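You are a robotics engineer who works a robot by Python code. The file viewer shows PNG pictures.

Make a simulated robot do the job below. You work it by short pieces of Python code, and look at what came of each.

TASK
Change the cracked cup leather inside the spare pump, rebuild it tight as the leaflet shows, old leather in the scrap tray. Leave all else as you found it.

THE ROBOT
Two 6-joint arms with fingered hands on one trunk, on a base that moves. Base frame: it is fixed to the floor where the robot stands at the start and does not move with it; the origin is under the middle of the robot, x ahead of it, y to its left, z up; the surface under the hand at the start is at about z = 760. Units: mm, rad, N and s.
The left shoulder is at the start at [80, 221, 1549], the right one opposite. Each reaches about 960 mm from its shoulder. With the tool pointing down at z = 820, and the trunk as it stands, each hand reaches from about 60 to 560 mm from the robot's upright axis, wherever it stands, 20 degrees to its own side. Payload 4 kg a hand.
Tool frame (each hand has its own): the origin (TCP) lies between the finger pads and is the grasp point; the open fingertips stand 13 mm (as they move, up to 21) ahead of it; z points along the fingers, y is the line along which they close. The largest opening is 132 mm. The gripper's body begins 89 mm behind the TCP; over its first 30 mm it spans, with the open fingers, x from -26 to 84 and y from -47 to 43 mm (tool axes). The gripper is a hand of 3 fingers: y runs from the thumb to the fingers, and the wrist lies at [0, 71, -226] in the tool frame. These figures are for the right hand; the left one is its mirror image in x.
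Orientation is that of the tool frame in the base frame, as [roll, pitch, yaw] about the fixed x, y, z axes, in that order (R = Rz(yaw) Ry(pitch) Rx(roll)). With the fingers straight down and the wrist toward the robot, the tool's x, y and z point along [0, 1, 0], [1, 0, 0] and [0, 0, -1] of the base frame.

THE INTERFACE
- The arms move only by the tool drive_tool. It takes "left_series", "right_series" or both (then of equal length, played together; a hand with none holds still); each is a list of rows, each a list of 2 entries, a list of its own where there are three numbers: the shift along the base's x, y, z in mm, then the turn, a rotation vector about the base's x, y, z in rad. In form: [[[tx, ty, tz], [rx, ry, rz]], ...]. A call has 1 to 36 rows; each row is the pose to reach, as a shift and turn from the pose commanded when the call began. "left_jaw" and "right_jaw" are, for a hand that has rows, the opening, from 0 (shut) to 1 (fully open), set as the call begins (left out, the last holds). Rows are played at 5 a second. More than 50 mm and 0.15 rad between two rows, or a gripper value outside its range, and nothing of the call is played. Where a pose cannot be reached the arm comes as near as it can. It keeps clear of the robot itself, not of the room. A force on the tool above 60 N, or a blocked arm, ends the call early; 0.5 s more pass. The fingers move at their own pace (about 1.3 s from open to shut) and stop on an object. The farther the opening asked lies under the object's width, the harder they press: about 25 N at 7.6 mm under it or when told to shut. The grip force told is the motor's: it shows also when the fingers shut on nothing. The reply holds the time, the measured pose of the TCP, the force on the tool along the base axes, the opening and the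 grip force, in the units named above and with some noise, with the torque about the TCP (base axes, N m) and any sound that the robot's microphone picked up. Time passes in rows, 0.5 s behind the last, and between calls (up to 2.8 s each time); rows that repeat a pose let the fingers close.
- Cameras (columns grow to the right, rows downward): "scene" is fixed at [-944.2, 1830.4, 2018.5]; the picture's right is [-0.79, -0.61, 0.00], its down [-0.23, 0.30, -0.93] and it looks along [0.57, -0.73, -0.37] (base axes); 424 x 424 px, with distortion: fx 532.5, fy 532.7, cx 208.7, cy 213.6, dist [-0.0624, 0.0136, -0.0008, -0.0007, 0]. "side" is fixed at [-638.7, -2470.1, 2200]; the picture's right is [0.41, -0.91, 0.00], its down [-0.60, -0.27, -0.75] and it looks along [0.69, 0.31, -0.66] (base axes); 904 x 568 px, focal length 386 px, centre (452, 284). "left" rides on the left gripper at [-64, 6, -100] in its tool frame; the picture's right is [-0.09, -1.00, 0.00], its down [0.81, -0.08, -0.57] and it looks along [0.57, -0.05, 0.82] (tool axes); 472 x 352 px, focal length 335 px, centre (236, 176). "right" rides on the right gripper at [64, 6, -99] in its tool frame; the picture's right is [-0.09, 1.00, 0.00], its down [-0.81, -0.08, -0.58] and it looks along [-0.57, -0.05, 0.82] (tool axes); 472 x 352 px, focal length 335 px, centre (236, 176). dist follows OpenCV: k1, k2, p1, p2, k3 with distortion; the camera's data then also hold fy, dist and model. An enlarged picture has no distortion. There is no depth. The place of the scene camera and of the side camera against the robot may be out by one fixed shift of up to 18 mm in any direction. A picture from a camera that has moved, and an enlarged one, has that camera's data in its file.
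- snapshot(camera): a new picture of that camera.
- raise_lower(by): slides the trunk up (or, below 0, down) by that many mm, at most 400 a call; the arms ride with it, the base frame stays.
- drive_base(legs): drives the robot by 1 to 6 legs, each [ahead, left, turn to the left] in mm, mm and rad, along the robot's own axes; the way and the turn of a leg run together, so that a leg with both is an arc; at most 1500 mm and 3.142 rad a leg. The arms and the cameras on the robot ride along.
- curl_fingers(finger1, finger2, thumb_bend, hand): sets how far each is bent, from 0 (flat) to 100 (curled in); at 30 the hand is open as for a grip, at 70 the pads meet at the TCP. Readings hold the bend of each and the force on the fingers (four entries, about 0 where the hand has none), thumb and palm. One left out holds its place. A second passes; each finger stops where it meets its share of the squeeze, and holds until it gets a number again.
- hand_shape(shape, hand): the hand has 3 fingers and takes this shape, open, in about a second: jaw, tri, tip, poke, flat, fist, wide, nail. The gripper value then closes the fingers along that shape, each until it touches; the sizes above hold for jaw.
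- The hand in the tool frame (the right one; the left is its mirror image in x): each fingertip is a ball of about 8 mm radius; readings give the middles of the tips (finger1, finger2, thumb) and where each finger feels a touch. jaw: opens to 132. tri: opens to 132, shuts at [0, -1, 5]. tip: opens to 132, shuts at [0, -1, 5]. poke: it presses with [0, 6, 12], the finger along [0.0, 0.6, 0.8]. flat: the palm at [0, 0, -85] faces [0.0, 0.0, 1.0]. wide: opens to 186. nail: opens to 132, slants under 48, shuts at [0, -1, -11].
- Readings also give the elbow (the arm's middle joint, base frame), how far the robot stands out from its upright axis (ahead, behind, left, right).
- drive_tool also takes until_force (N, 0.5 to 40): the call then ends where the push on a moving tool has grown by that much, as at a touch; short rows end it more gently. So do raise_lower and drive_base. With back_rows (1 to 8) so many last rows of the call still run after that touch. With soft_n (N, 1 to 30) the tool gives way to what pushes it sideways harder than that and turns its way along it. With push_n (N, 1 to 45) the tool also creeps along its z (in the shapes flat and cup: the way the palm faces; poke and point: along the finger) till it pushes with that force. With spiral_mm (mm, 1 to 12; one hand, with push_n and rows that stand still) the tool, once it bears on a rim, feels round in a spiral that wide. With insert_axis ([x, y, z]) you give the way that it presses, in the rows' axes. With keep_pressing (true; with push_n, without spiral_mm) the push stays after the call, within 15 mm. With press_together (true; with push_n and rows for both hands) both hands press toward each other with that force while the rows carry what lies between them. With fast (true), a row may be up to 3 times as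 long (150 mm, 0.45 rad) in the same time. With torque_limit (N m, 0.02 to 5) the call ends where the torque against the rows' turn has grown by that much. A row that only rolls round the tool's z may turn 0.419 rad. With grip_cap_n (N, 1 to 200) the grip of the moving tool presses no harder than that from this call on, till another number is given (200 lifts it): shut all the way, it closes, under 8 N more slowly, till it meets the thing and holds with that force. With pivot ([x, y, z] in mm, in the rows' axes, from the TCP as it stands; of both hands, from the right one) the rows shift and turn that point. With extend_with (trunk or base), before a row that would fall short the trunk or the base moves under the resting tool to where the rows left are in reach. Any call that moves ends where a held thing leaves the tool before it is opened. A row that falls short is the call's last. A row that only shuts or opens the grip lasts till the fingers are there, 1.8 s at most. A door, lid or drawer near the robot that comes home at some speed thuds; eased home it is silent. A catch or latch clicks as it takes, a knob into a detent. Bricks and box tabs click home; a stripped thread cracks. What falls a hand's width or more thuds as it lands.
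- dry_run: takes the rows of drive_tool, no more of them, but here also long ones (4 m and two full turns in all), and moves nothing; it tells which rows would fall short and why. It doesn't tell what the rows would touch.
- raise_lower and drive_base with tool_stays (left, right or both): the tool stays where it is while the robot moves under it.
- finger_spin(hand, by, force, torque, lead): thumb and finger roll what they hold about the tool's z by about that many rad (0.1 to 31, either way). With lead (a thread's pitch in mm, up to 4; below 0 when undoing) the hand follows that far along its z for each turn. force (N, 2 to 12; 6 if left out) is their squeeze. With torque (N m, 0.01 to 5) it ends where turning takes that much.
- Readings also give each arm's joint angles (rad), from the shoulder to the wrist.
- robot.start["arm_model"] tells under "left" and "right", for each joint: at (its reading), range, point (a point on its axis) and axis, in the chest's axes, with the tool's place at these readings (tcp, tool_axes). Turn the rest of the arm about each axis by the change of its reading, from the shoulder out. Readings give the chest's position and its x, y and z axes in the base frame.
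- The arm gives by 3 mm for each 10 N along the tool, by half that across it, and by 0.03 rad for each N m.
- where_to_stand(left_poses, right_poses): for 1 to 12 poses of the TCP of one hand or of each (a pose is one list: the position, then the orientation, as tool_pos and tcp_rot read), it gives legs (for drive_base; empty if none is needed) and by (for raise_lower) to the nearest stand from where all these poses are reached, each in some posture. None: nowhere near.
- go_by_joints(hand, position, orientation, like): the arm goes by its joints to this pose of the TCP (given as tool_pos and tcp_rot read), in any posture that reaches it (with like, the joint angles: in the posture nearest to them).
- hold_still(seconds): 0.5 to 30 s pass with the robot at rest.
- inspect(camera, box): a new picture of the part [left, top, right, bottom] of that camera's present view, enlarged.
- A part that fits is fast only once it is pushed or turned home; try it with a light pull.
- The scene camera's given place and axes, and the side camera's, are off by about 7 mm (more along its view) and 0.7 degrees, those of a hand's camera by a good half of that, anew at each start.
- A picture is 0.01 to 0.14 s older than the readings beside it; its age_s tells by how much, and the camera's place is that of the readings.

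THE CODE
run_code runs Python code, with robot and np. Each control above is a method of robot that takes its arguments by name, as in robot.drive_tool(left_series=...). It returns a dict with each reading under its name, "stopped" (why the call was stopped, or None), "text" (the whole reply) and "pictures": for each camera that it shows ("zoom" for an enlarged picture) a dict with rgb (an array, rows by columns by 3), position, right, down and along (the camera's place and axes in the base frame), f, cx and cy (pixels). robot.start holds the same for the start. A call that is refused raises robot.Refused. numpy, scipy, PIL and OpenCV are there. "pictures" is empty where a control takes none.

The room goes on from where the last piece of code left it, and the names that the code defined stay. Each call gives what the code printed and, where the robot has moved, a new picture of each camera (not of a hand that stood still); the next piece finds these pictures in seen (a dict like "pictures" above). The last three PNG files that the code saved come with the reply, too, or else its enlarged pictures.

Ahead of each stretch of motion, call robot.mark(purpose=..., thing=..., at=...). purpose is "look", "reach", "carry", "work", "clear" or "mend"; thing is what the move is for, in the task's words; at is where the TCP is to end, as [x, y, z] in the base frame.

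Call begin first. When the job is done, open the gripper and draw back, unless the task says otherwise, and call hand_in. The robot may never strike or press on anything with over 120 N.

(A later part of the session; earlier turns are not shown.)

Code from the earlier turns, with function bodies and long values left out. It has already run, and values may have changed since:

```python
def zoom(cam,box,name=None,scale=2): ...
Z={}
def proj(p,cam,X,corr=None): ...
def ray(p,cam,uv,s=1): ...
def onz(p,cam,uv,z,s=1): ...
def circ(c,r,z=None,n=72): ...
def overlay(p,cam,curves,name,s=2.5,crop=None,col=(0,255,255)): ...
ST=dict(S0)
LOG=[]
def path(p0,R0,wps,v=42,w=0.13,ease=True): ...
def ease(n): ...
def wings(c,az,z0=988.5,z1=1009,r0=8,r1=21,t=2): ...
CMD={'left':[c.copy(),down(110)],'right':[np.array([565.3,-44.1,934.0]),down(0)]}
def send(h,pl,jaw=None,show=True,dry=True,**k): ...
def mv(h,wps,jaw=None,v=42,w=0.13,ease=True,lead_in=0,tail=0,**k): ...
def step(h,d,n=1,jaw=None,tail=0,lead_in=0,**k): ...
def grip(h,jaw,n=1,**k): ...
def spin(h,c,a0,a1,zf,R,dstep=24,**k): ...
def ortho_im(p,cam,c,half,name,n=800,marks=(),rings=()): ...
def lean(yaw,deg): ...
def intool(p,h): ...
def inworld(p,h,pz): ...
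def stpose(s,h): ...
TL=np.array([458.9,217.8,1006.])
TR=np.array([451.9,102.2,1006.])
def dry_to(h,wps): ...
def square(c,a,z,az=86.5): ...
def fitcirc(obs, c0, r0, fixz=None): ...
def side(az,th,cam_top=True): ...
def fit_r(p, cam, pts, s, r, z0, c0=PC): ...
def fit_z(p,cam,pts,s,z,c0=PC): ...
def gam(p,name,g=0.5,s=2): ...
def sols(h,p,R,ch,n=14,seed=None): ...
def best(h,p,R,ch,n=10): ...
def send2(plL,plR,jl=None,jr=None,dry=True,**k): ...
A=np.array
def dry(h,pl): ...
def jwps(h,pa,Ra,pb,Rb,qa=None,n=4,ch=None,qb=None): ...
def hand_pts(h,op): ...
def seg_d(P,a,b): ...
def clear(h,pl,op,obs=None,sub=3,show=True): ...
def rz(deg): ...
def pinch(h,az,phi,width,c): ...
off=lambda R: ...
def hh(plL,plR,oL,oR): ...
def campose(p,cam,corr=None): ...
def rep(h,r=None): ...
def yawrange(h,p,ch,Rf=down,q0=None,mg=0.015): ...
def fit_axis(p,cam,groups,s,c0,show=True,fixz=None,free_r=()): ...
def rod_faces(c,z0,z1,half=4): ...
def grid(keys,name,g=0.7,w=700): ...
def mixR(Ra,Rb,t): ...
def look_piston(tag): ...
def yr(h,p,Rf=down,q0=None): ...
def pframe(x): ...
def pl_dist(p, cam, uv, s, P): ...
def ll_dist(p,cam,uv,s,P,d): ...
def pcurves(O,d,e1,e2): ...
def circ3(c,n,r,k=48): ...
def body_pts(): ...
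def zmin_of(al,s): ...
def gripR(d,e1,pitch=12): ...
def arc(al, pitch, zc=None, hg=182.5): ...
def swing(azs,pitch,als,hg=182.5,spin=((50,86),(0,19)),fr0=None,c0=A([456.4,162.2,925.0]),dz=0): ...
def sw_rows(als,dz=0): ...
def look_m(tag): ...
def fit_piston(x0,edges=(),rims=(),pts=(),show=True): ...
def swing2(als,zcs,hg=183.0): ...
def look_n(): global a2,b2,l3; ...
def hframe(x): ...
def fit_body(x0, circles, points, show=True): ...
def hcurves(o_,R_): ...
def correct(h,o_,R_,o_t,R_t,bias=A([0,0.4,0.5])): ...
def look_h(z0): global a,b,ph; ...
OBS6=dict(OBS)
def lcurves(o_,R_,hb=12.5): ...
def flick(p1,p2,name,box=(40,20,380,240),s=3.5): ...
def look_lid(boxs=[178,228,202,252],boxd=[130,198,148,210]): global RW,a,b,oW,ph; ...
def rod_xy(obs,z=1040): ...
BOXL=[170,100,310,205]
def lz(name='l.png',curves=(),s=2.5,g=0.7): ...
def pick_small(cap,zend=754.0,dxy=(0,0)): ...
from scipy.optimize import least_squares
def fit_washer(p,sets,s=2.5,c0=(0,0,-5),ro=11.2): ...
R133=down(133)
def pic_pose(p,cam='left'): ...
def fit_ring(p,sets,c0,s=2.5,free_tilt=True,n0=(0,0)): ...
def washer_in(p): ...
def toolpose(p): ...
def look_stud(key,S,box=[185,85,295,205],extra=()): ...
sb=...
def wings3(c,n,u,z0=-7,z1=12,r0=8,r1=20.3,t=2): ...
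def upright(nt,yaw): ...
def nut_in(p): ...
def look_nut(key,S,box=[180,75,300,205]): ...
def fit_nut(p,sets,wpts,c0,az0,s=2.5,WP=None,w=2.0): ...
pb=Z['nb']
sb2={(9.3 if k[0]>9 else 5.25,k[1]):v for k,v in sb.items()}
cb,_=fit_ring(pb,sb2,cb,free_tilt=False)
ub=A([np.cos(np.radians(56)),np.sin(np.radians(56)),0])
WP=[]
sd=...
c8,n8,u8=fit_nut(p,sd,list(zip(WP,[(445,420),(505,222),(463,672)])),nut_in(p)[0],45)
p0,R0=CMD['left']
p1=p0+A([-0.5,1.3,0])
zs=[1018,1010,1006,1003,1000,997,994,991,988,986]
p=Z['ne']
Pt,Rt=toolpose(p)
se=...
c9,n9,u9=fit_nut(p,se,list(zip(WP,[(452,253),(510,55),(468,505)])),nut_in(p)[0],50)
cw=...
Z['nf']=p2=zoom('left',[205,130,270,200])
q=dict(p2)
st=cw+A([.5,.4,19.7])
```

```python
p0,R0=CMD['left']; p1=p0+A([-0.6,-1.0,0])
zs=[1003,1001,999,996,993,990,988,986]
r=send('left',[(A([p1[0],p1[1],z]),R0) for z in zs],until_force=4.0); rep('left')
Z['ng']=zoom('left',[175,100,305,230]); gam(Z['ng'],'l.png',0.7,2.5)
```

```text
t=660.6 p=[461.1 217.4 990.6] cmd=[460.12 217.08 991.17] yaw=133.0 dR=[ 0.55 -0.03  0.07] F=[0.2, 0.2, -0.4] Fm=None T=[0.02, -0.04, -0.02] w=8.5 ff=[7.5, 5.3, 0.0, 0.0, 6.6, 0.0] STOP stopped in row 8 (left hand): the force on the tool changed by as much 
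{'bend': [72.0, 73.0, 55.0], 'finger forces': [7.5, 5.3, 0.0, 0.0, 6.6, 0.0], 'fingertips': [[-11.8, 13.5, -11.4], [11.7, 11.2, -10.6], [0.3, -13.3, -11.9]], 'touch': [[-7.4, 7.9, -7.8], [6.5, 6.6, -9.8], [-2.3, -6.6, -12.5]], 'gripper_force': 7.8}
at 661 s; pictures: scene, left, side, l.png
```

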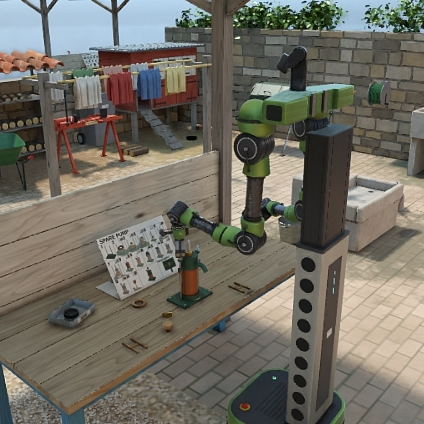

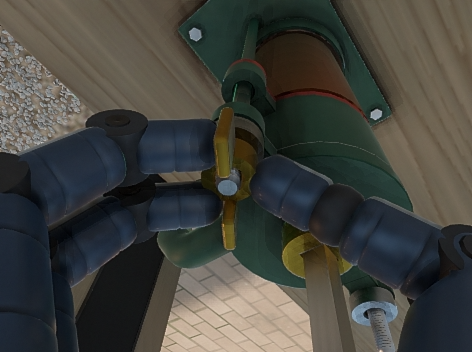

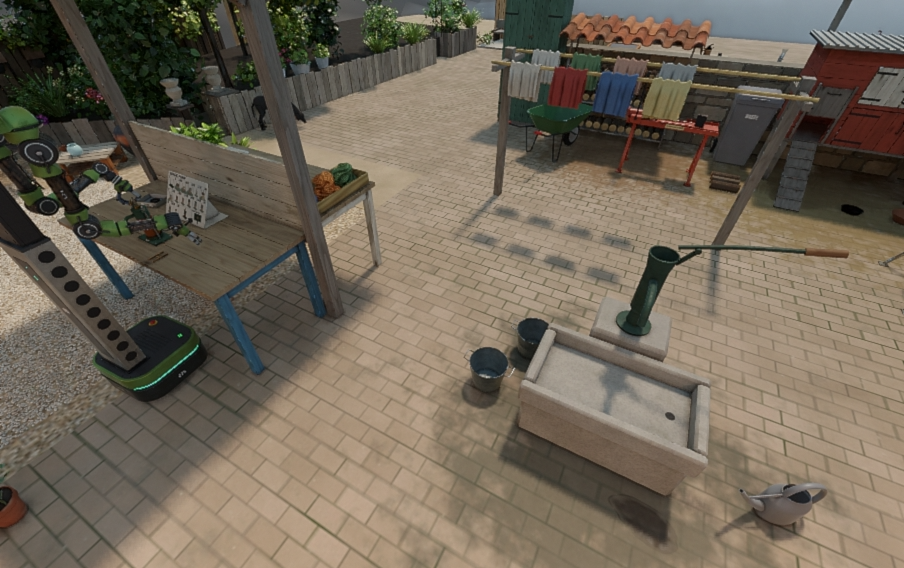

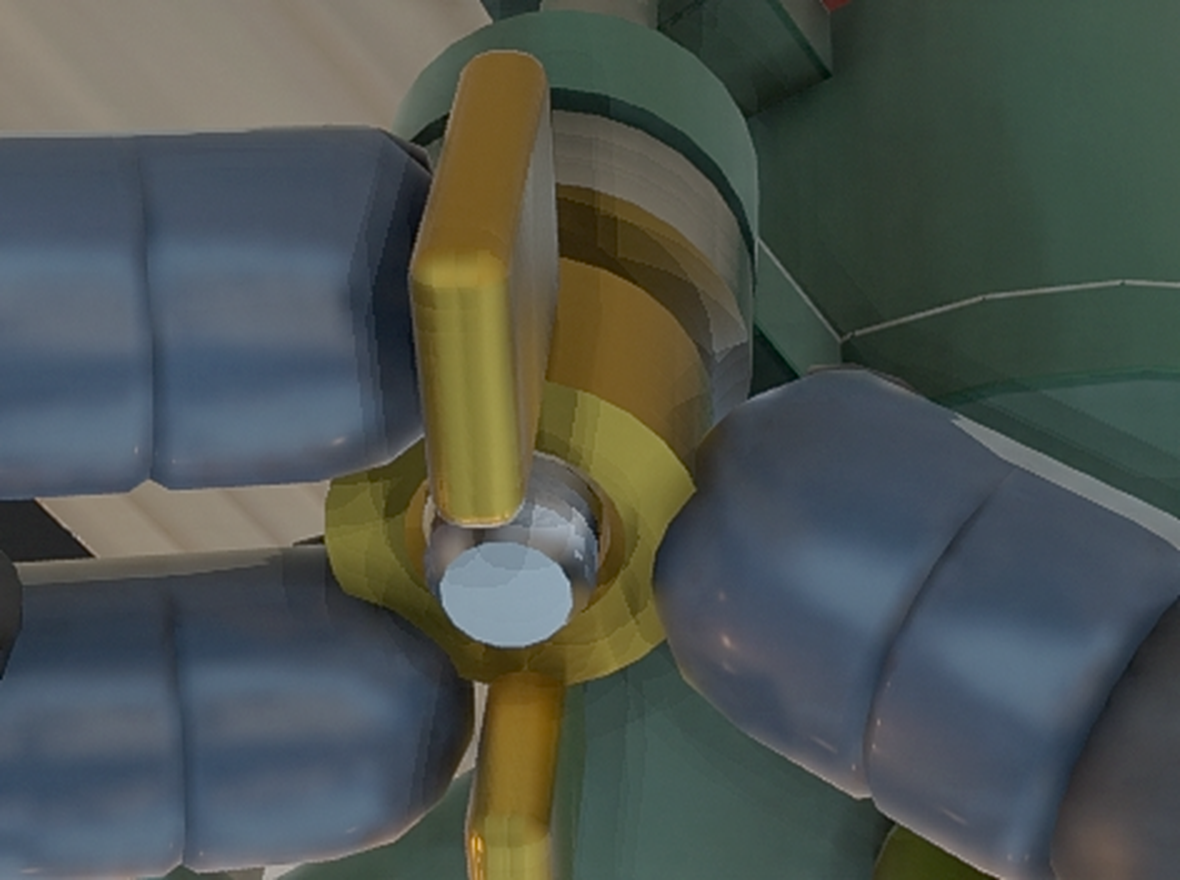

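```python
robot.mark(purpose='clear',thing='left wing nut',at=[460,220,1035])
r=grip('left',27,n=2)
assert ST['left_grip_width']>22 and max(ST['left_finger forces'])<1.0, 'not released'
Z['nh']=zoom('left',[175,100,305,230]); gam(Z['nh'],'a.png',0.7,2)
NR=A([425.0,353.0,0.]); t=NR-R133@A([-0.3,2.8,0]); t[2]=790
robot.mark(purpose='reach',thing='right wing nut',at=[t[0],t[1],757])
p0,R0=CMD['left']
wps=[((p0[0],p0[1],1020),R0),((458,240,1040),R133),((445,315,975),R133),((429,348,860),R133),(t,R133)]
pl=path(*CMD['left'],wps,v=40); print(len(pl),dry('left',pl)); res=clear('left',pl,27,OBS6)
for a,b in pl[:5]: print(a)
r=mv('left',wps,v=40,tail=1)
Z['ra']=p=zoom('left',[170,60,310,200]); q=dict(p); q['rgb']=np.clip((q['rgb']/255.)**.6*255,0,255).astype(np.uint8)
overlay(q,'left',[circ(NR,9.3,769.3),circ(NR,9.3,759.3)]+wings(NR,43,762.3,781.3,8,20.5),'l.png')
```

```text
t=662.0 p=[460.5 218.2 990.3] cmd=[460.12 217.08 991.17] yaw=133.0 dR=[ 0.55 -0.03  0.07] F=[-0.2, 0.0, -0.2] Fm=[-0.07, -0.28, 0.1] T=[-0.01, 0.01, -0.02] w=26.6 ff=[0.0, 0.0, 0.0, 0.0, 0.0, 0.0]  
11 ok
{'TL': (7.8, 1), 'TR': (78.8, 0), 'rod': (26.2, 0), 'spout': (61.7, 0), 'spout2': (82.5, 0), 'head': (23.3, 0)} zmin 774.0
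[ 460.12  217.08 1001.06]
[ 459.72  221.85 1029.36]
[ 455.83  257.06 1035.23]
[ 451.02  287.86 1011.14]
[445.89 311.99 980.3 ]
t=664.6 p=[426.4 353.2 792.8] cmd=[426.69 350.75 790.  ] yaw=132.9 dR=[ 0.38 -0.11 -0.11] F=[-0.3, 0.0, 0.9] Fm=None T=[0.03, -0.01, -0.04] w=26.6 ff=[0.1, 0.0, 0.0, 0.0, 0.1, 0.0]
at 665 s; pictures: scene, left, side, a.png, l.png
```

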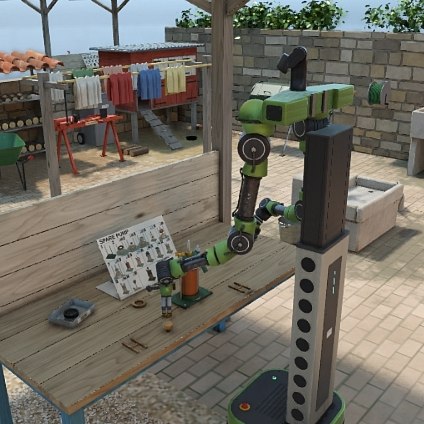

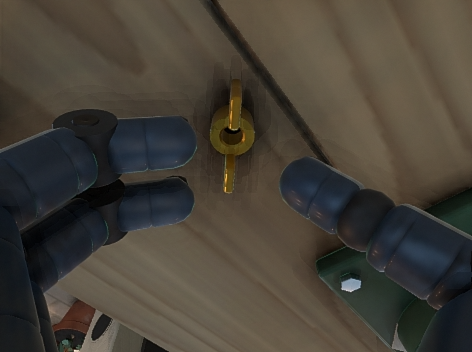

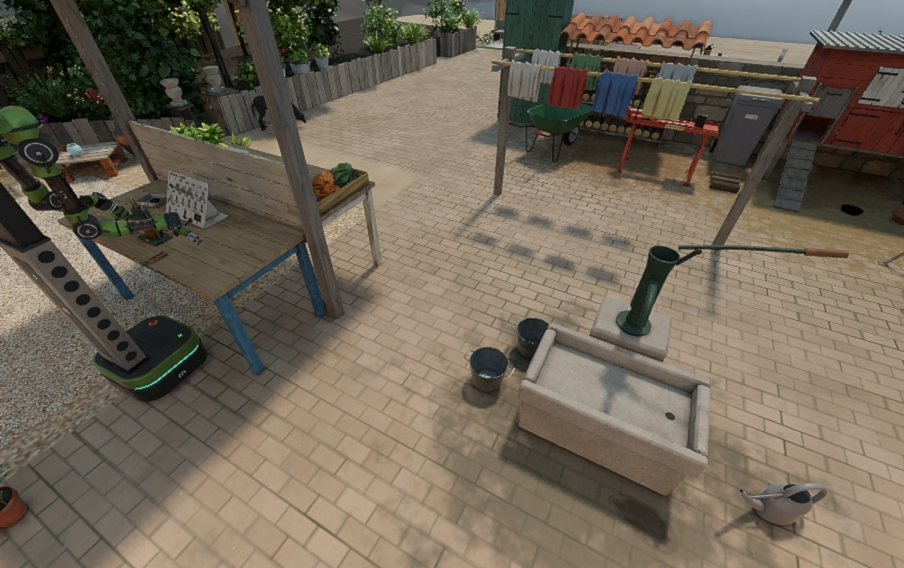

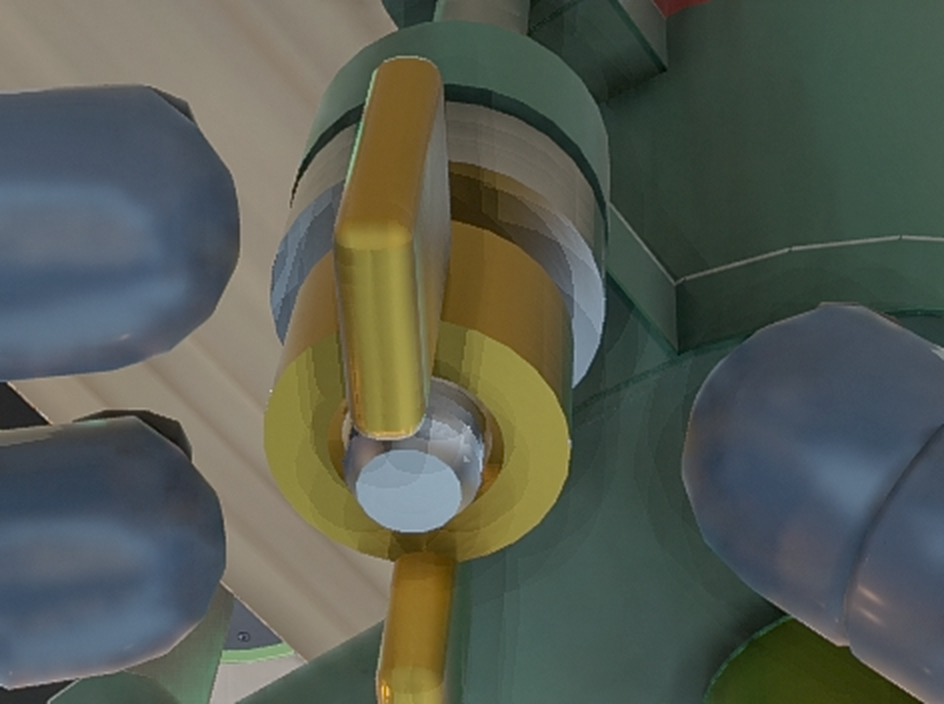

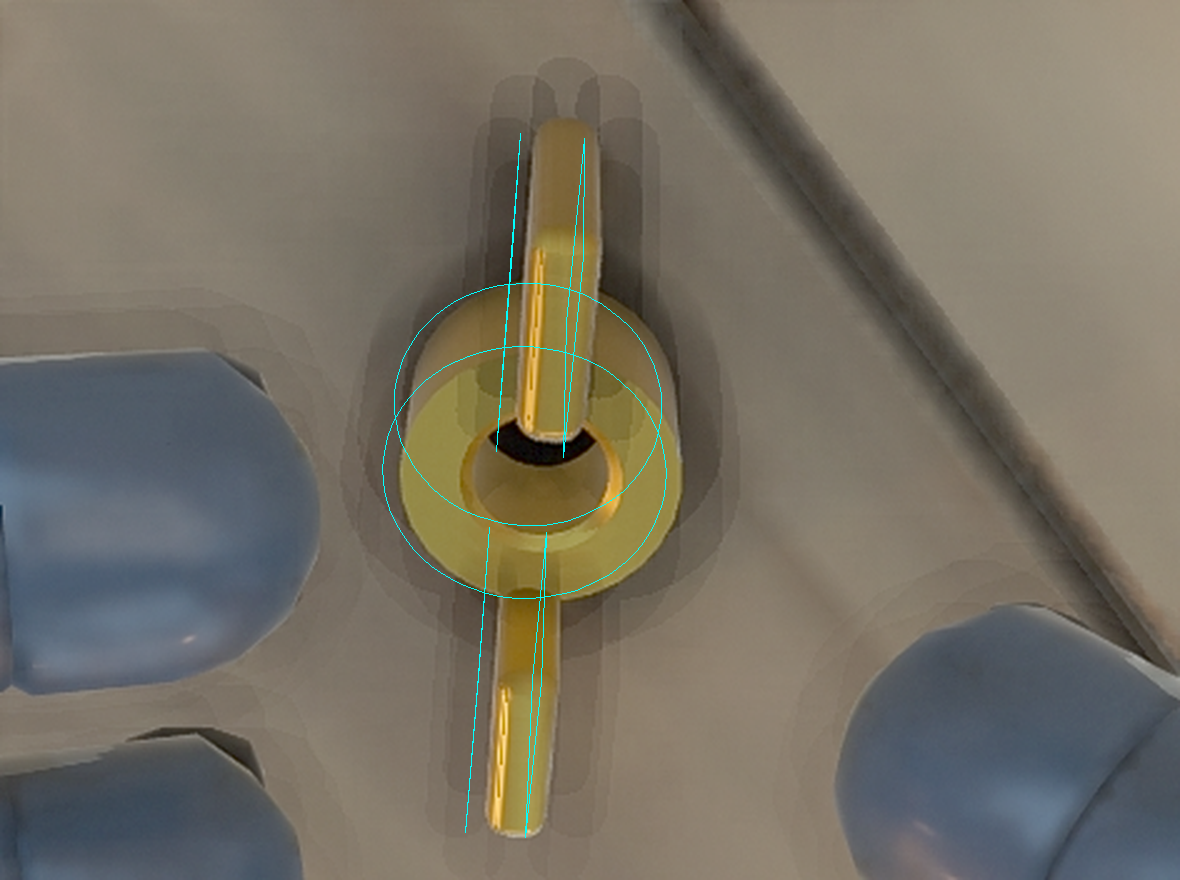

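```python
Pt,Rt=toolpose(p); cR_,_=fit_ring(p,{(9.3,0):[(400,478),(683,480),(415,535),(460,580),(495,597),(562,600),(620,582),(665,540),(430,405),(480,365),(610,368),(660,410)],(9.3,10):[(500,288),(450,315),(418,365),(605,295),(650,330),(673,380)]},onz(p,'left',(541,478),769.3,2.5),free_tilt=False)
d=Rt.T@(cR_-Pt); print(Pt,d, Rt.T@(onz(p,'left',(541,478),769.3,2.5)-Pt))
p0=CMD['left'][0]; t=p0+R133@A([d[0]+0.3,d[1]-2.6,0]); print(t-p0)
r=mv('left',[((t[0],t[1],780),R133),((t[0],t[1],765),R133)],v=12,tail=1)
Z['rb']=p=zoom('left',BOXL); q=dict(p); q['rgb']=np.clip((q['rgb']/255.)**.6*255,0,255).astype(np.uint8)
Pt,Rt=toolpose(p); cc=Pt+Rt@A([-0.3,2.6,0]); print(Pt)
overlay(q,'left',[circ(cc,9.3,769.3),circ(cc,9.3,759.3)]+wings(cc,43,762.3,781.3,8,20.5),'l.png')
```

```text
rms 2.48 c [426.01 352.42 770.24] n [0. 0. 1.] tilt 0.0
[429.28 353.05 792.03] [ 2.92  1.75 21.77] [ 3.21  1.78 22.71]
[-1.78 -2.82  0.  ]
t=666.4 p=[425.2 347.9 765.8] cmd=[424.91 347.93 765.  ] yaw=132.9 dR=[ 0.34 -0.23 -0.05] F=[0.3, 0.1, 1.0] Fm=None T=[0.0, -0.01, 0.0] w=26.6 ff=[0.0, 0.0, 0.1, 0.0, 0.0, 0.1]  
[424.94 347.84 763.56]
at 666 s; pictures: scene, left, side, l.png
```

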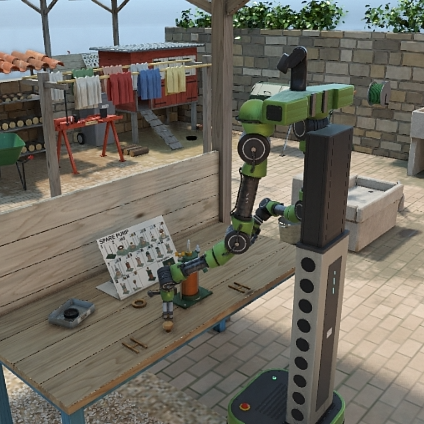

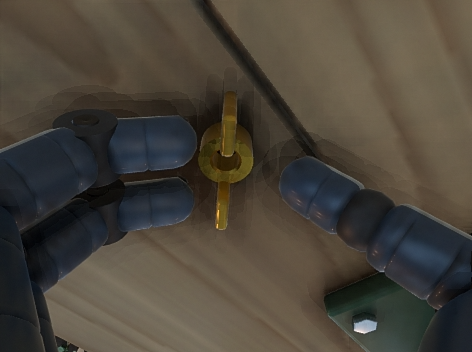

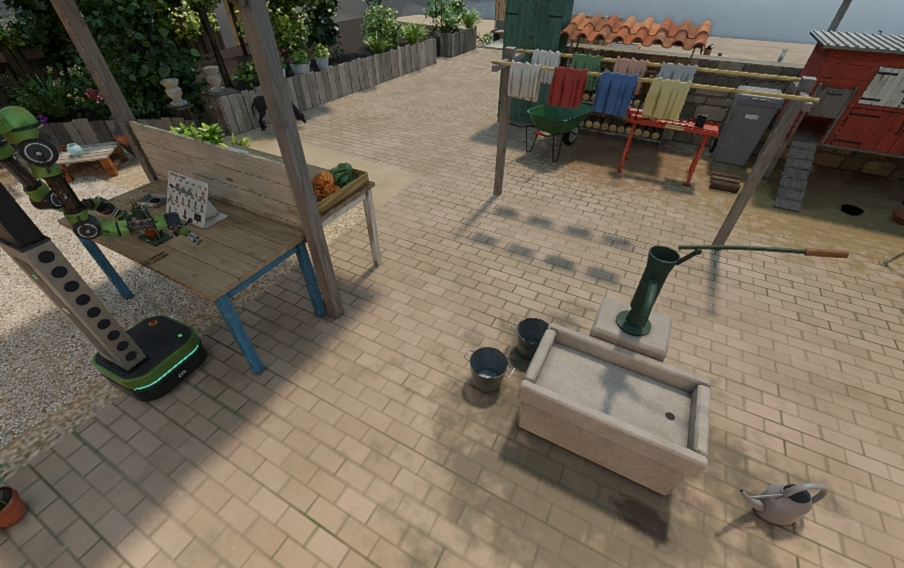

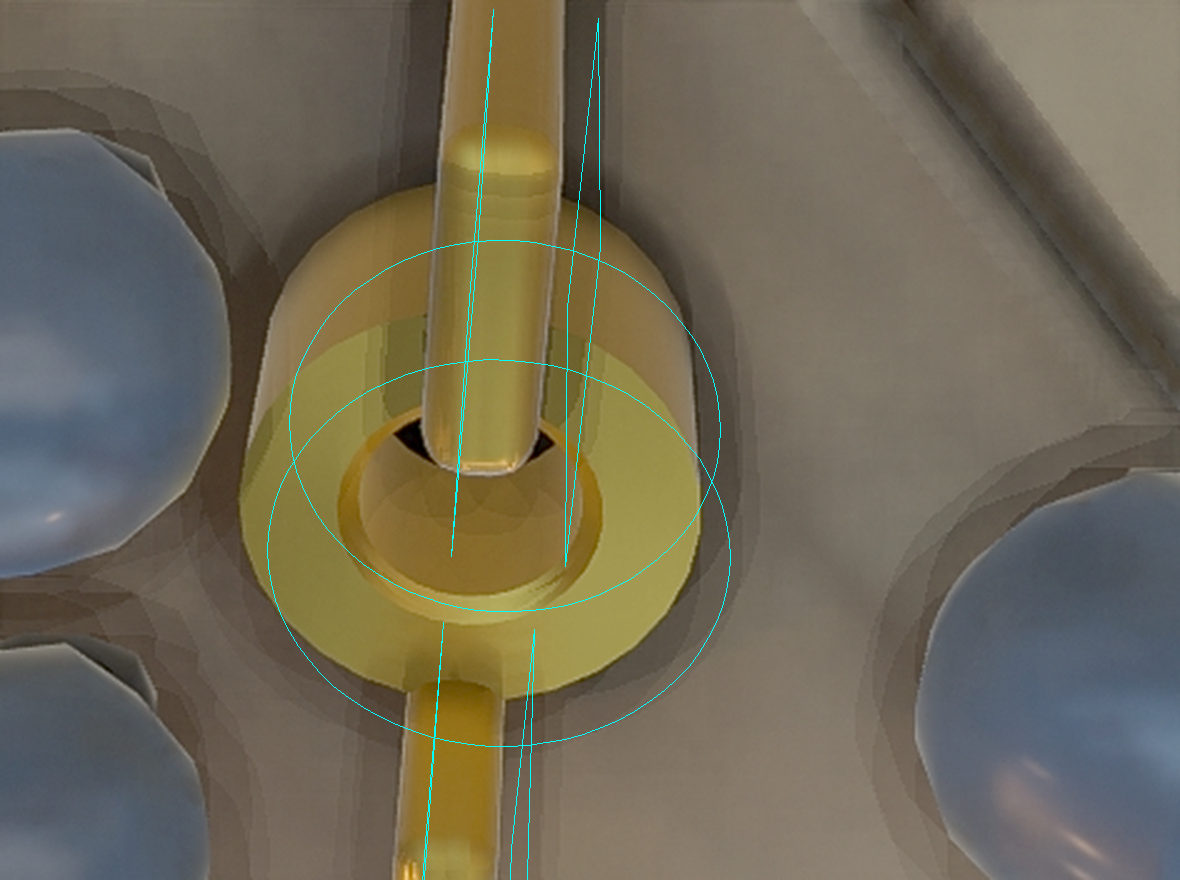

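```python
r=pick_small(8,zend=752.0,dxy=(0.9,2.0))
assert 6<ST['left_grip_width']<13 and ST['left_finger forces'][4]>3
robot.mark(purpose='carry',thing='right wing nut',at=[453,101,989])
r=step('left',(0,0,32),n=4); rep('left')
Z['rc']=zoom('left',[175,100,305,230]); gam(Z['rc'],'l.png',0.6,2.5)
```

```text
t=667.6 p=[425.8 350.4 758.8] cmd=[425.79 350.   760.  ] yaw=132.8 dR=[ 0.17 -0.23 -0.17] F=[0.3, -0.2, 0.7] Fm=None T=[-0.03, -0.02, 0.0] w=26.8 ff=[0.0, 0.0, 0.0, 0.0, 0.6, 0.0] STOP stopped in row 4 (left hand): the force on the tool changed by as much 
t=669.9 p=[426.4 350.3 757.8] cmd=[426.   350.42 756.96] yaw=132.8 dR=[ 0.38 -0.27 -0.17] F=[0.9, 0.8, 4.4] Fm=[0.51, 0.06, 2.64] T=[0.05, -0.02, 0.03] w=8.8 ff=[6.5, 1.5, 0.0, 0.0, 8.2, 0.0]  
[[-12.1, 13.9, -10.3], [11.4, 10.4, -11.6], [0.2, -13.2, -11.5]] [[-7.1, 9.3, -6.8], [8.4, 4.9, -11.9], [-1.5, -6.8, -11.1]]
t=671.2 p=[426.5 350.1 787.9] cmd=[426.   350.42 788.96] yaw=132.8 dR=[ 0.38 -0.27 -0.17] F=[-0.3, 0.0, -0.5] Fm=None T=[0.01, 0.0, 0.01] w=8.0 ff=[4.9, 1.3, 0.1, 0.0, 5.5, 0.1]  
{'bend': [71.0, 73.0, 55.0], 'finger forces': [4.9, 1.3, 0.1, 0.0, 5.5, 0.1], 'fingertips': [[-12.1, 13.9, -10.3], [11.8, 10.9, -10.9], [0.2, -13.2, -11.5]], 'touch': [[-6.6, 8.8, -7.8], [7.9, 6.6, -11.0], [-2.0, -6.3, -10.8]], 'gripper_force': 5.4}
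at 671 s; pictures: scene, left, side, l.png
```

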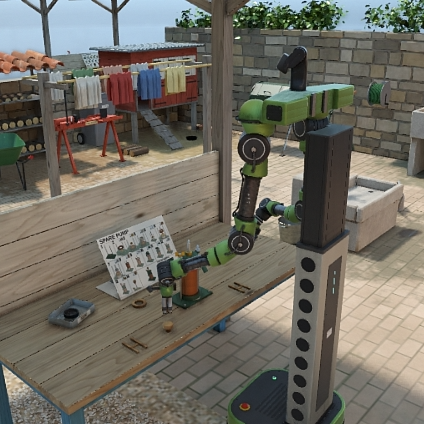

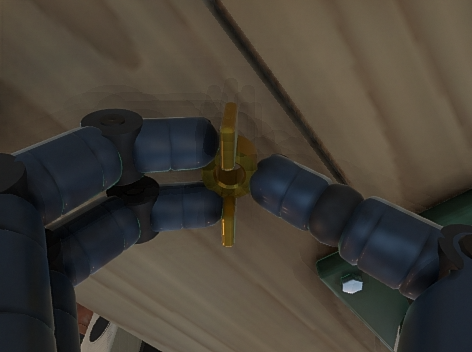

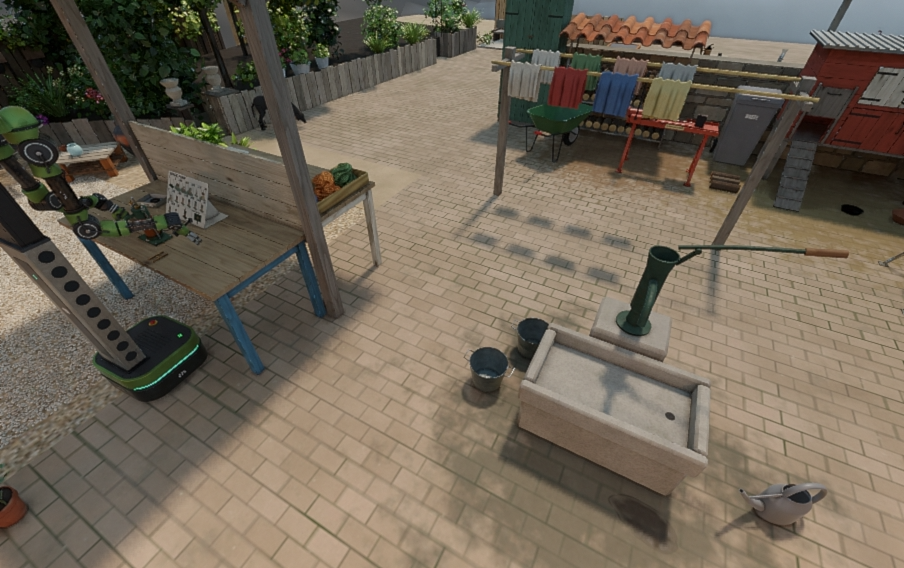

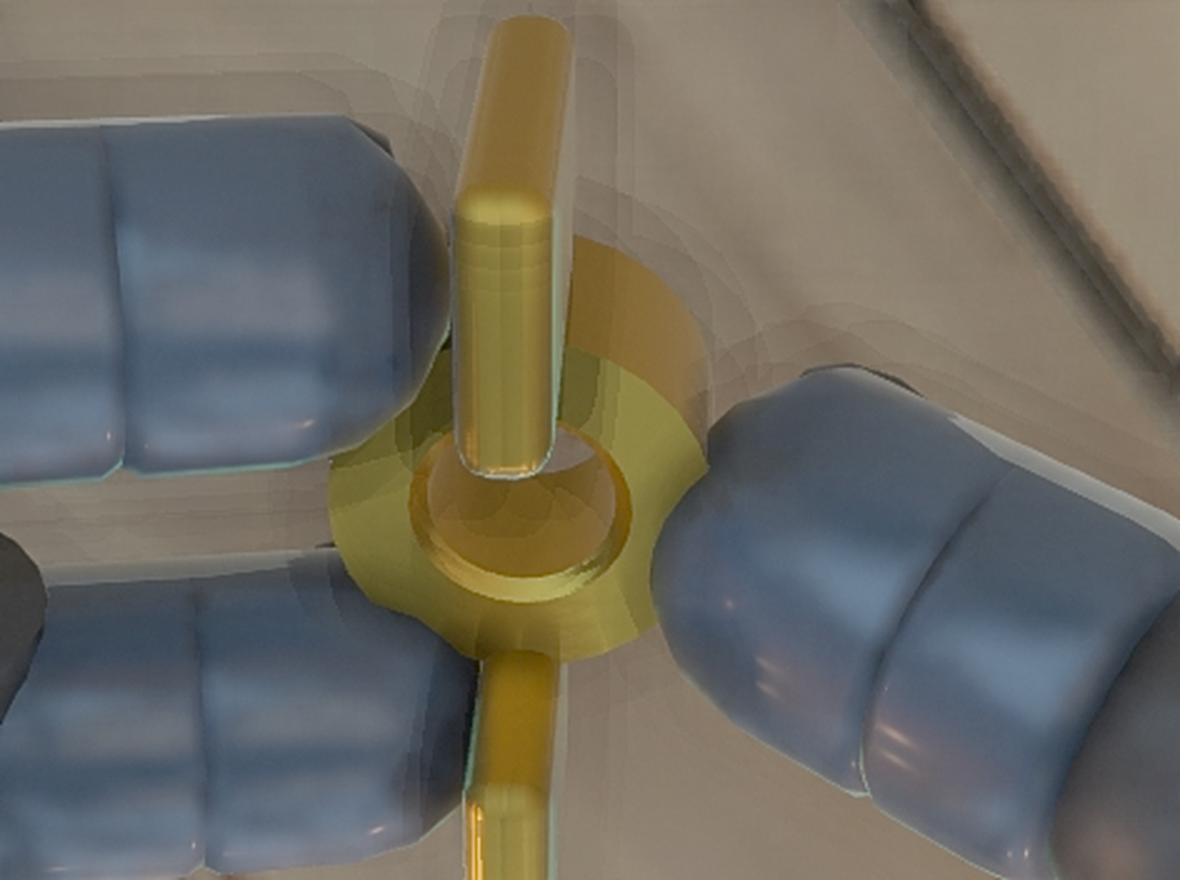

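```python
p=Z['rc']; Pt,Rt=toolpose(p)
sr={(9.3,0):[(330,462),(329,510),(342,560),(370,600),(562,662),(610,652),(657,625),(708,465),(690,425),(660,390),(610,360),(566,346),(440,352)],
(5.25,0):[(409,505),(420,548),(460,587),(520,603),(580,590),(620,555),(632,515),(620,470),(590,437),(560,421),(425,455)],
(9.3,10):[(574,235),(620,247),(665,280),(700,330),(712,385)]}
c10,n10,u10=fit_nut(p,sr,list(zip(WP,[(503,207),(535,25),(505,468)])),Pt+Rt@A([-1,2,-13]),46)
nt=Rt.T@n10; nbot=Rt.T@(c10-10*n10-Pt); print('n',nt,'bottom',nbot)
o,Rc=campose(p,'left'); NC=(Rc.T@(c10-o),Rc.T@n10)
Rn=upright(nt,133); S=A([451.3,104.0,1030.]); tgt=S-Rn@nbot; print(tgt)
wps=[((428,346,860),R133),((445,305,1010),R133),((455,220,1083),upright(nt*[.6,.6,1],133)),((452,135,1082),Rn),((tgt[0],tgt[1]+2,1048),Rn),(tgt,Rn)]
pl=path(*CMD['left'],wps,v=36); print(len(pl),dry('left',pl))
OBS7=dict(OBS6); OBS7['nutL']=([TL[0]+14,TL[1]+14,1010],[TL[0]-14,TL[1]-14,1010],5)
res=clear('left',pl,12,OBS7)
```

```text
rms 3.43 c [425.72 353.99 799.81] n [-0.    0.05  1.  ] tilt 2.9 az 47.7
n [-0.04  0.04 -1.  ] bottom [-1.41  1.94 -2.49]
[ 451.59  101.76 1027.38]
16 ok
{'TL': (49.3, 9), 'TR': (9.0, 15), 'rod': (11.7, 13), 'spout': (70.9, 15), 'spout2': (95.3, 15), 'head': (44.3, 15), 'nutL': (33.7, 7)} zmin 781.9
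at 671 s; pictures: scene, side
```

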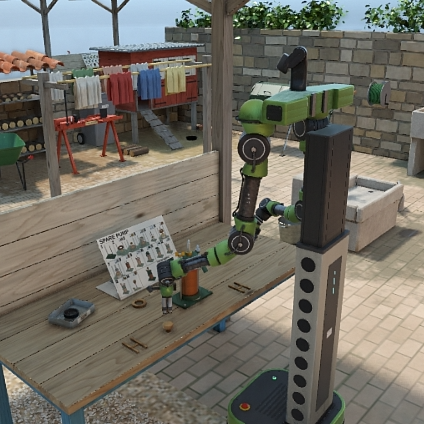

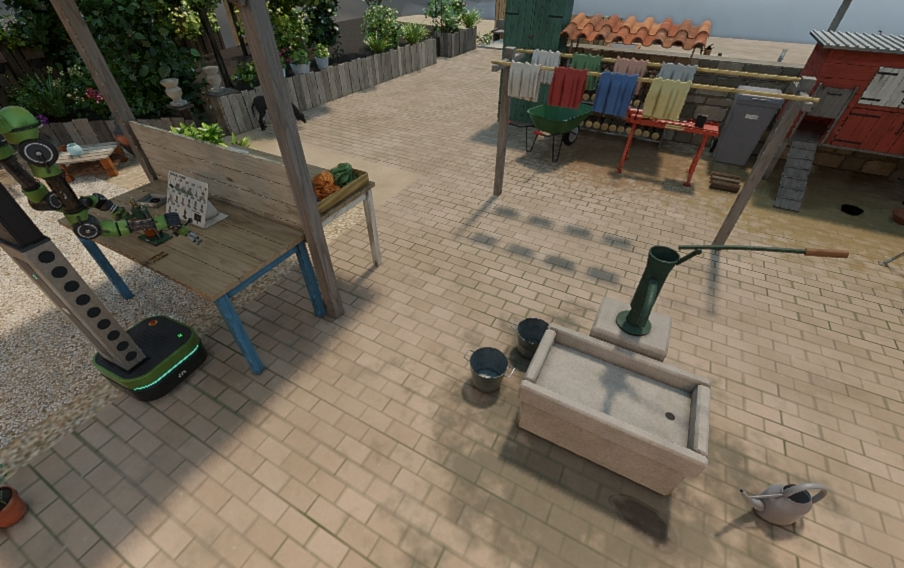

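```python
nt=A([-0.015,0.045,-1]); Rn=upright(nt,133); tgt=S-Rn@nbot
wps=[((428,346,860),R133),((445,305,1010),R133),((455,220,1083),upright(nt*[.6,.6,1],133)),((452,135,1082),Rn),((tgt[0],tgt[1]+2,1048),Rn),(tgt,Rn)]
r=mv('left',wps,v=36,tail=2); rep('left')
p=look_nut('rd',TR)
```

```text
t=675.0 p=[ 453.3  102.4 1028.3] cmd=[ 451.54  101.73 1027.4 ] yaw=133.2 dR=[ 0.43 -0.15  0.14] F=[-1.7, 0.0, 0.1] Fm=[0.16, -0.02, -0.13] T=[-0.02, 0.0, 0.04] w=7.7 ff=[4.8, 1.1, 0.0, 0.2, 5.5, 0.0]  
{'bend': [72.0, 74.0, 55.0], 'finger forces': [4.8, 1.1, 0.0, 0.2, 5.5, 0.0], 'fingertips': [[-12.1, 13.9, -10.3], [12.1, 9.8, -11.5], [0.2, -12.9, -11.0]], 'touch': [[-8.2, 8.7, -7.1], [8.1, 5.2, -10.9], [-2.4, -6.7, -11.7]], 'gripper_force': 6.1}
held top [ 453.36  104.24 1039.77] bottom [ 453.19  104.2  1029.78] [0.02 0.   1.  ] tool [ 453.44  101.95 1027.16]
at 675 s; pictures: scene, left, side, l.png
```

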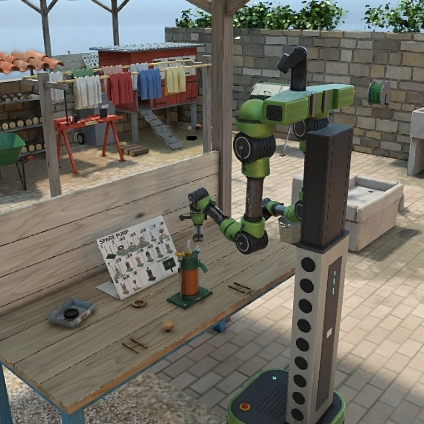

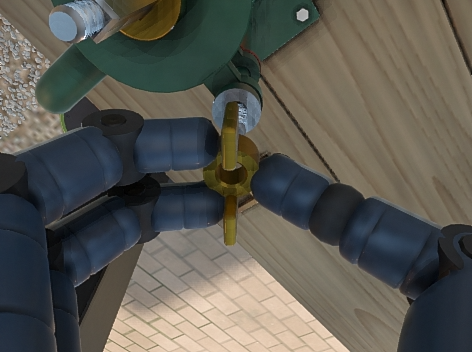

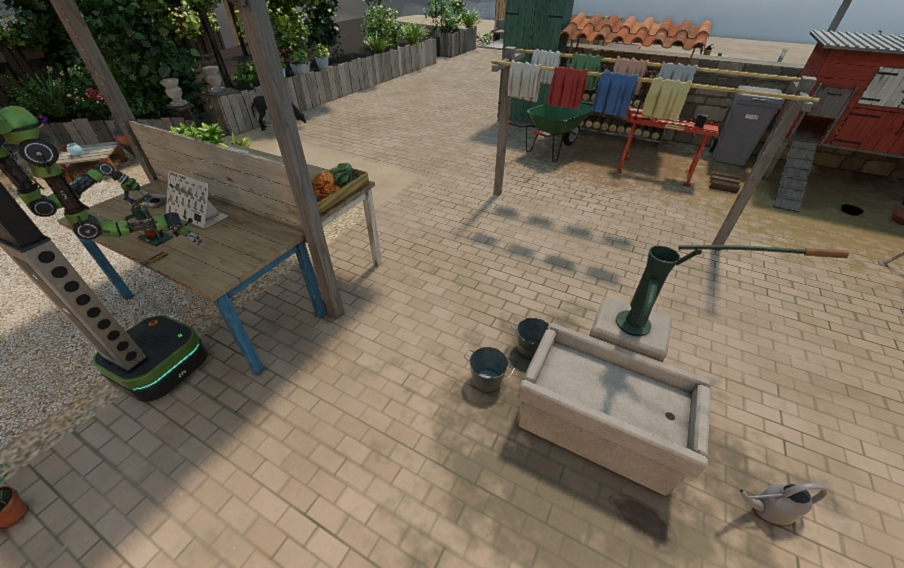

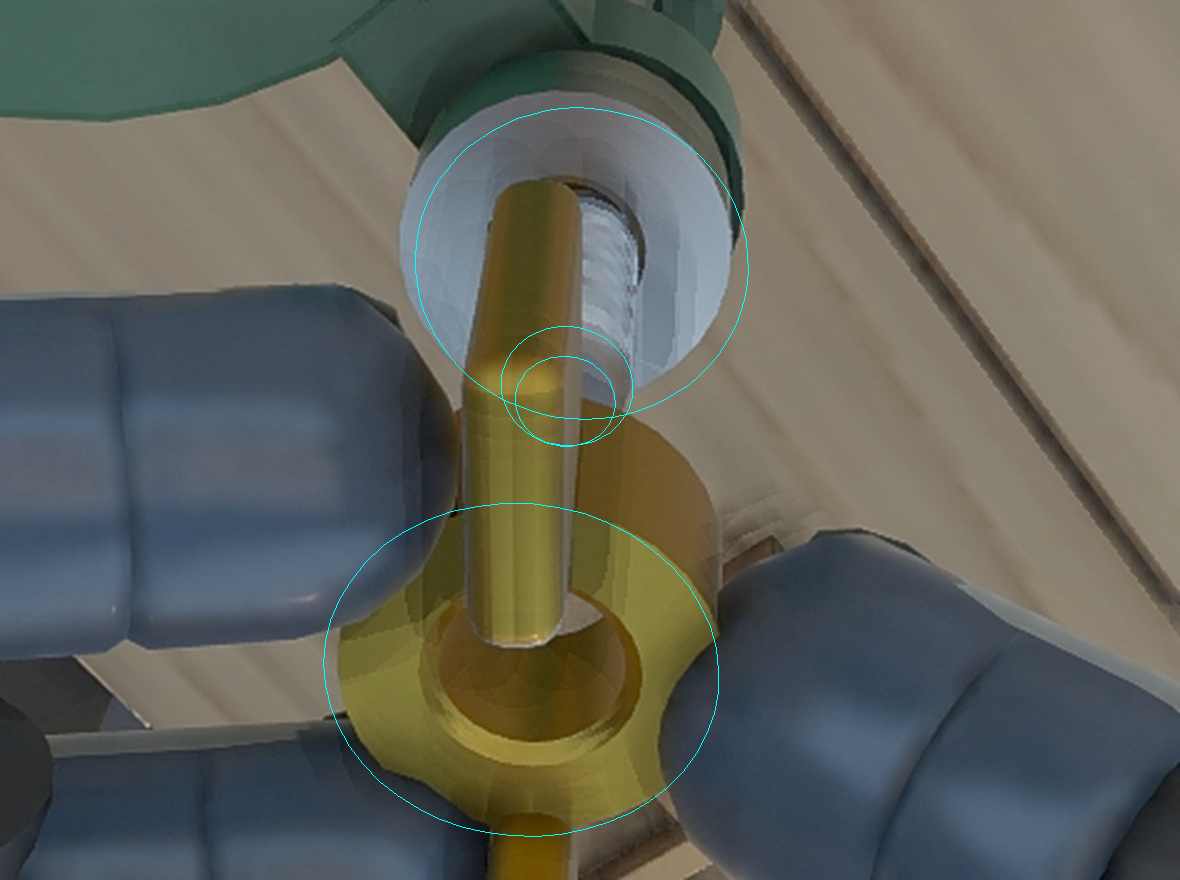

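```python
Pt,Rt=toolpose(p)
sr2={(9.3,0):[(340,628),(338,675),(350,725),(382,768),(574,826),(620,815),(667,790),(718,632),(700,592),(670,557),(620,527),(576,513),(450,518)],
(5.25,0):[(418,670),(430,713),(470,750),(530,766),(590,753),(630,718),(642,680),(630,635),(600,603),(570,588),(435,620)],
(9.3,10):[(582,398),(630,414),(675,447),(710,497),(722,550)]}
c11,n11,u11=fit_nut(p,sr2,list(zip(WP,[(513,378),(543,190),(515,637)])),nut_in(p)[0],47)
cw,_=fit_ring(p,{(11.2,0):[(400,240),(420,165),(480,112),(565,91),(640,110),(700,155),(730,220),(728,285),(690,350),(640,385),(415,305),(465,375)]},A([452,102,986.3]),free_tilt=False)
st=cw+R133@A([0,-0.8,0]); bot=c11-10*n11
print('bottom',bot,'stud',st,onz(p,'left',(565,395),1006,2.5),st-bot)
```

```text
rms 3.14 c [ 453.72  104.02 1039.52] n [ 0.01 -0.01  1.  ] tilt 0.6 az 47.9
rms 2.04 c [451.64 103.62 985.58] n [0. 0. 1.] tilt 0.0
bottom [ 453.63  104.07 1029.52] stud [452.18 103.03 985.58] [ 452.19  102.56 1006.  ] [ -1.45  -1.04 -43.94]
at 675 s; pictures: none, as the robot has not moved
```

```python
p0,R0=CMD['left']; p1=p0+A([-0.7,-0.6,0])
r=send('left',[(A([p1[0],p1[1],z]),R0) for z in [1023,1017,1012,1009,1007.5,1007,1007]])
p=look_nut('re',TR,box=[175,100,305,230])
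```

```text
t=676.8 p=[ 450.3  101.9 1005.7] cmd=[ 450.84  101.13 1007.  ] yaw=133.2 dR=[ 0.35 -0.07  0.14] F=[0.1, -1.2, -0.6] Fm=None T=[0.0, -0.01, -0.03] w=7.8 ff=[4.9, 0.9, 0.0, 0.0, 5.6, 0.0]  
held top [ 451.72  104.68 1018.86] bottom [ 451.55  104.62 1008.87] [0.02 0.01 1.  ] tool [ 451.8   102.37 1006.25]
at 677 s; pictures: scene, left, side, l.png
```

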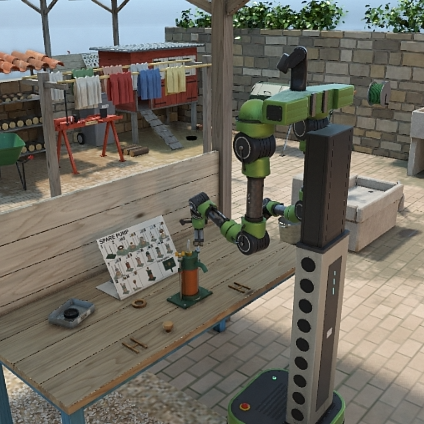

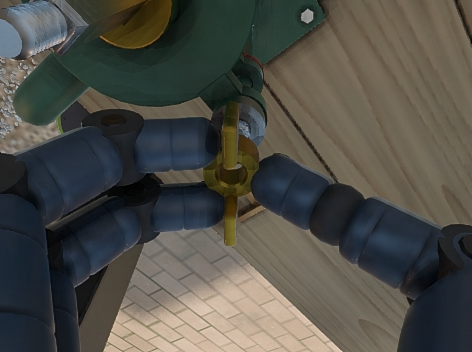

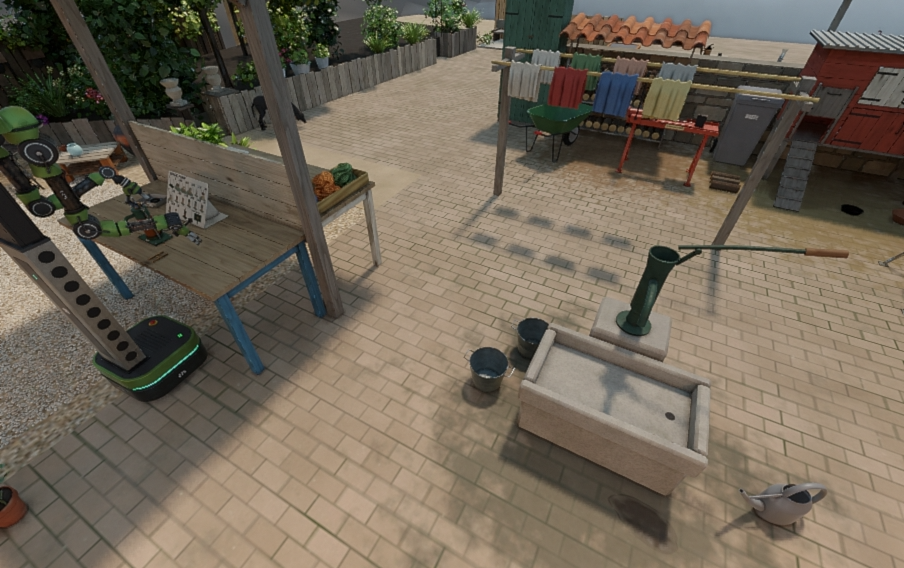

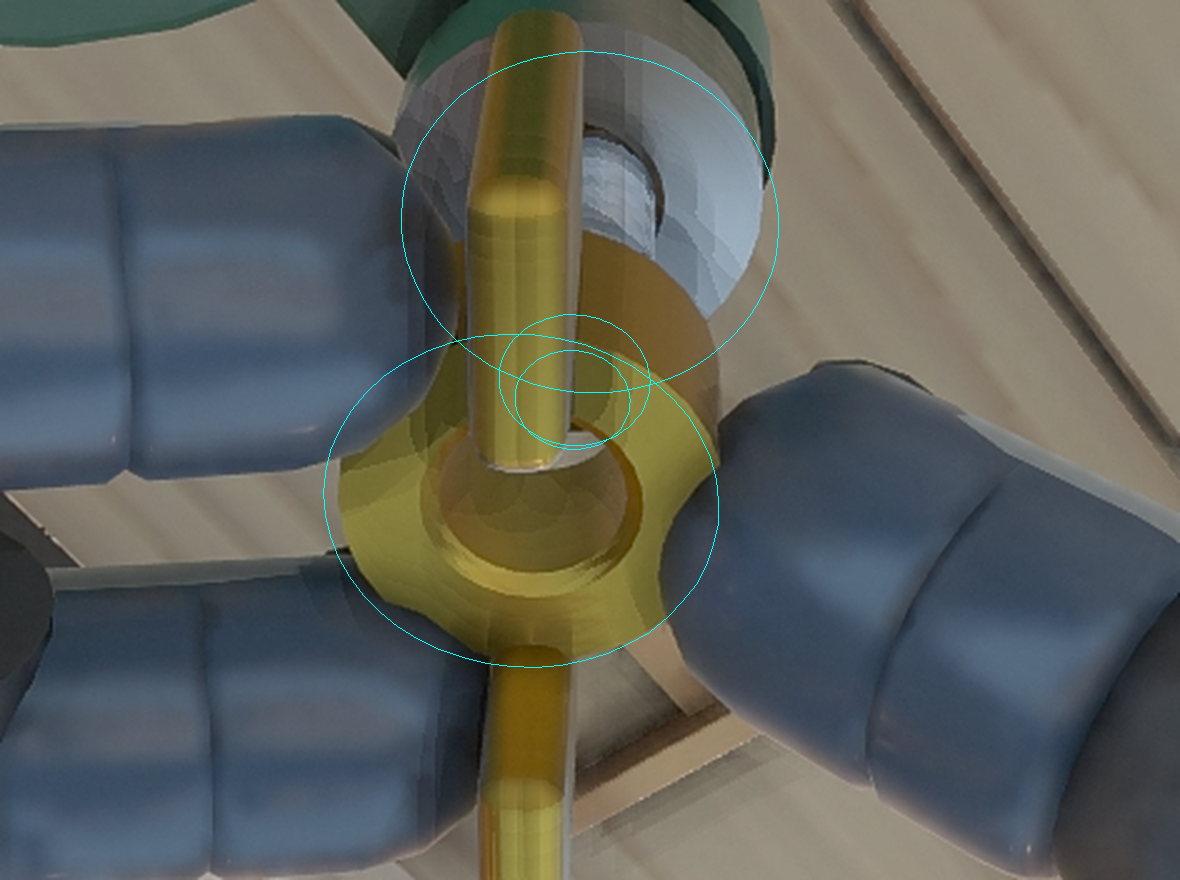

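```python
pd=Z['rd']; o,Rc=campose(pd,'left'); NC=(Rc.T@(c11-o),Rc.T@n11)
cn,nn=nut_in(p); bot=cn-10*nn
cw,_=fit_ring(p,{(11.2,0):[(393,135),(430,75),(480,42),(585,22),(650,35),(710,75),(748,125),(763,190),(755,255),(712,315)]},A([452,102,986.3]),free_tilt=False)
st=cw+R133@A([0,-0.8,0]); 
e=onz(p,'left',(578,432),1006,2.5)-R133@A([3,0,0])
print(bot,st,e,st-bot,e-bot)
q=dict(p); q['rgb']=np.clip((q['rgb']/255.)**.6*255,0,255).astype(np.uint8)
overlay(q,'left',[circ3(cn,nn,9.3),circ3(bot,nn,4.3),circ(st,3,1006),circ(st,4,986.3),circ(st,4,996),circ(cw,11.2)],'l.png')
```

```text
rms 1.04 c [452.52 104.34 986.65] n [0. 0. 1.] tilt 0.0
[ 451.99  104.49 1008.61] [453.07 103.75 986.65] [ 453.05  102.63 1006.  ] [  1.07  -0.74 -21.96] [ 1.06 -1.86 -2.61]
at 677 s; pictures: l.png
```

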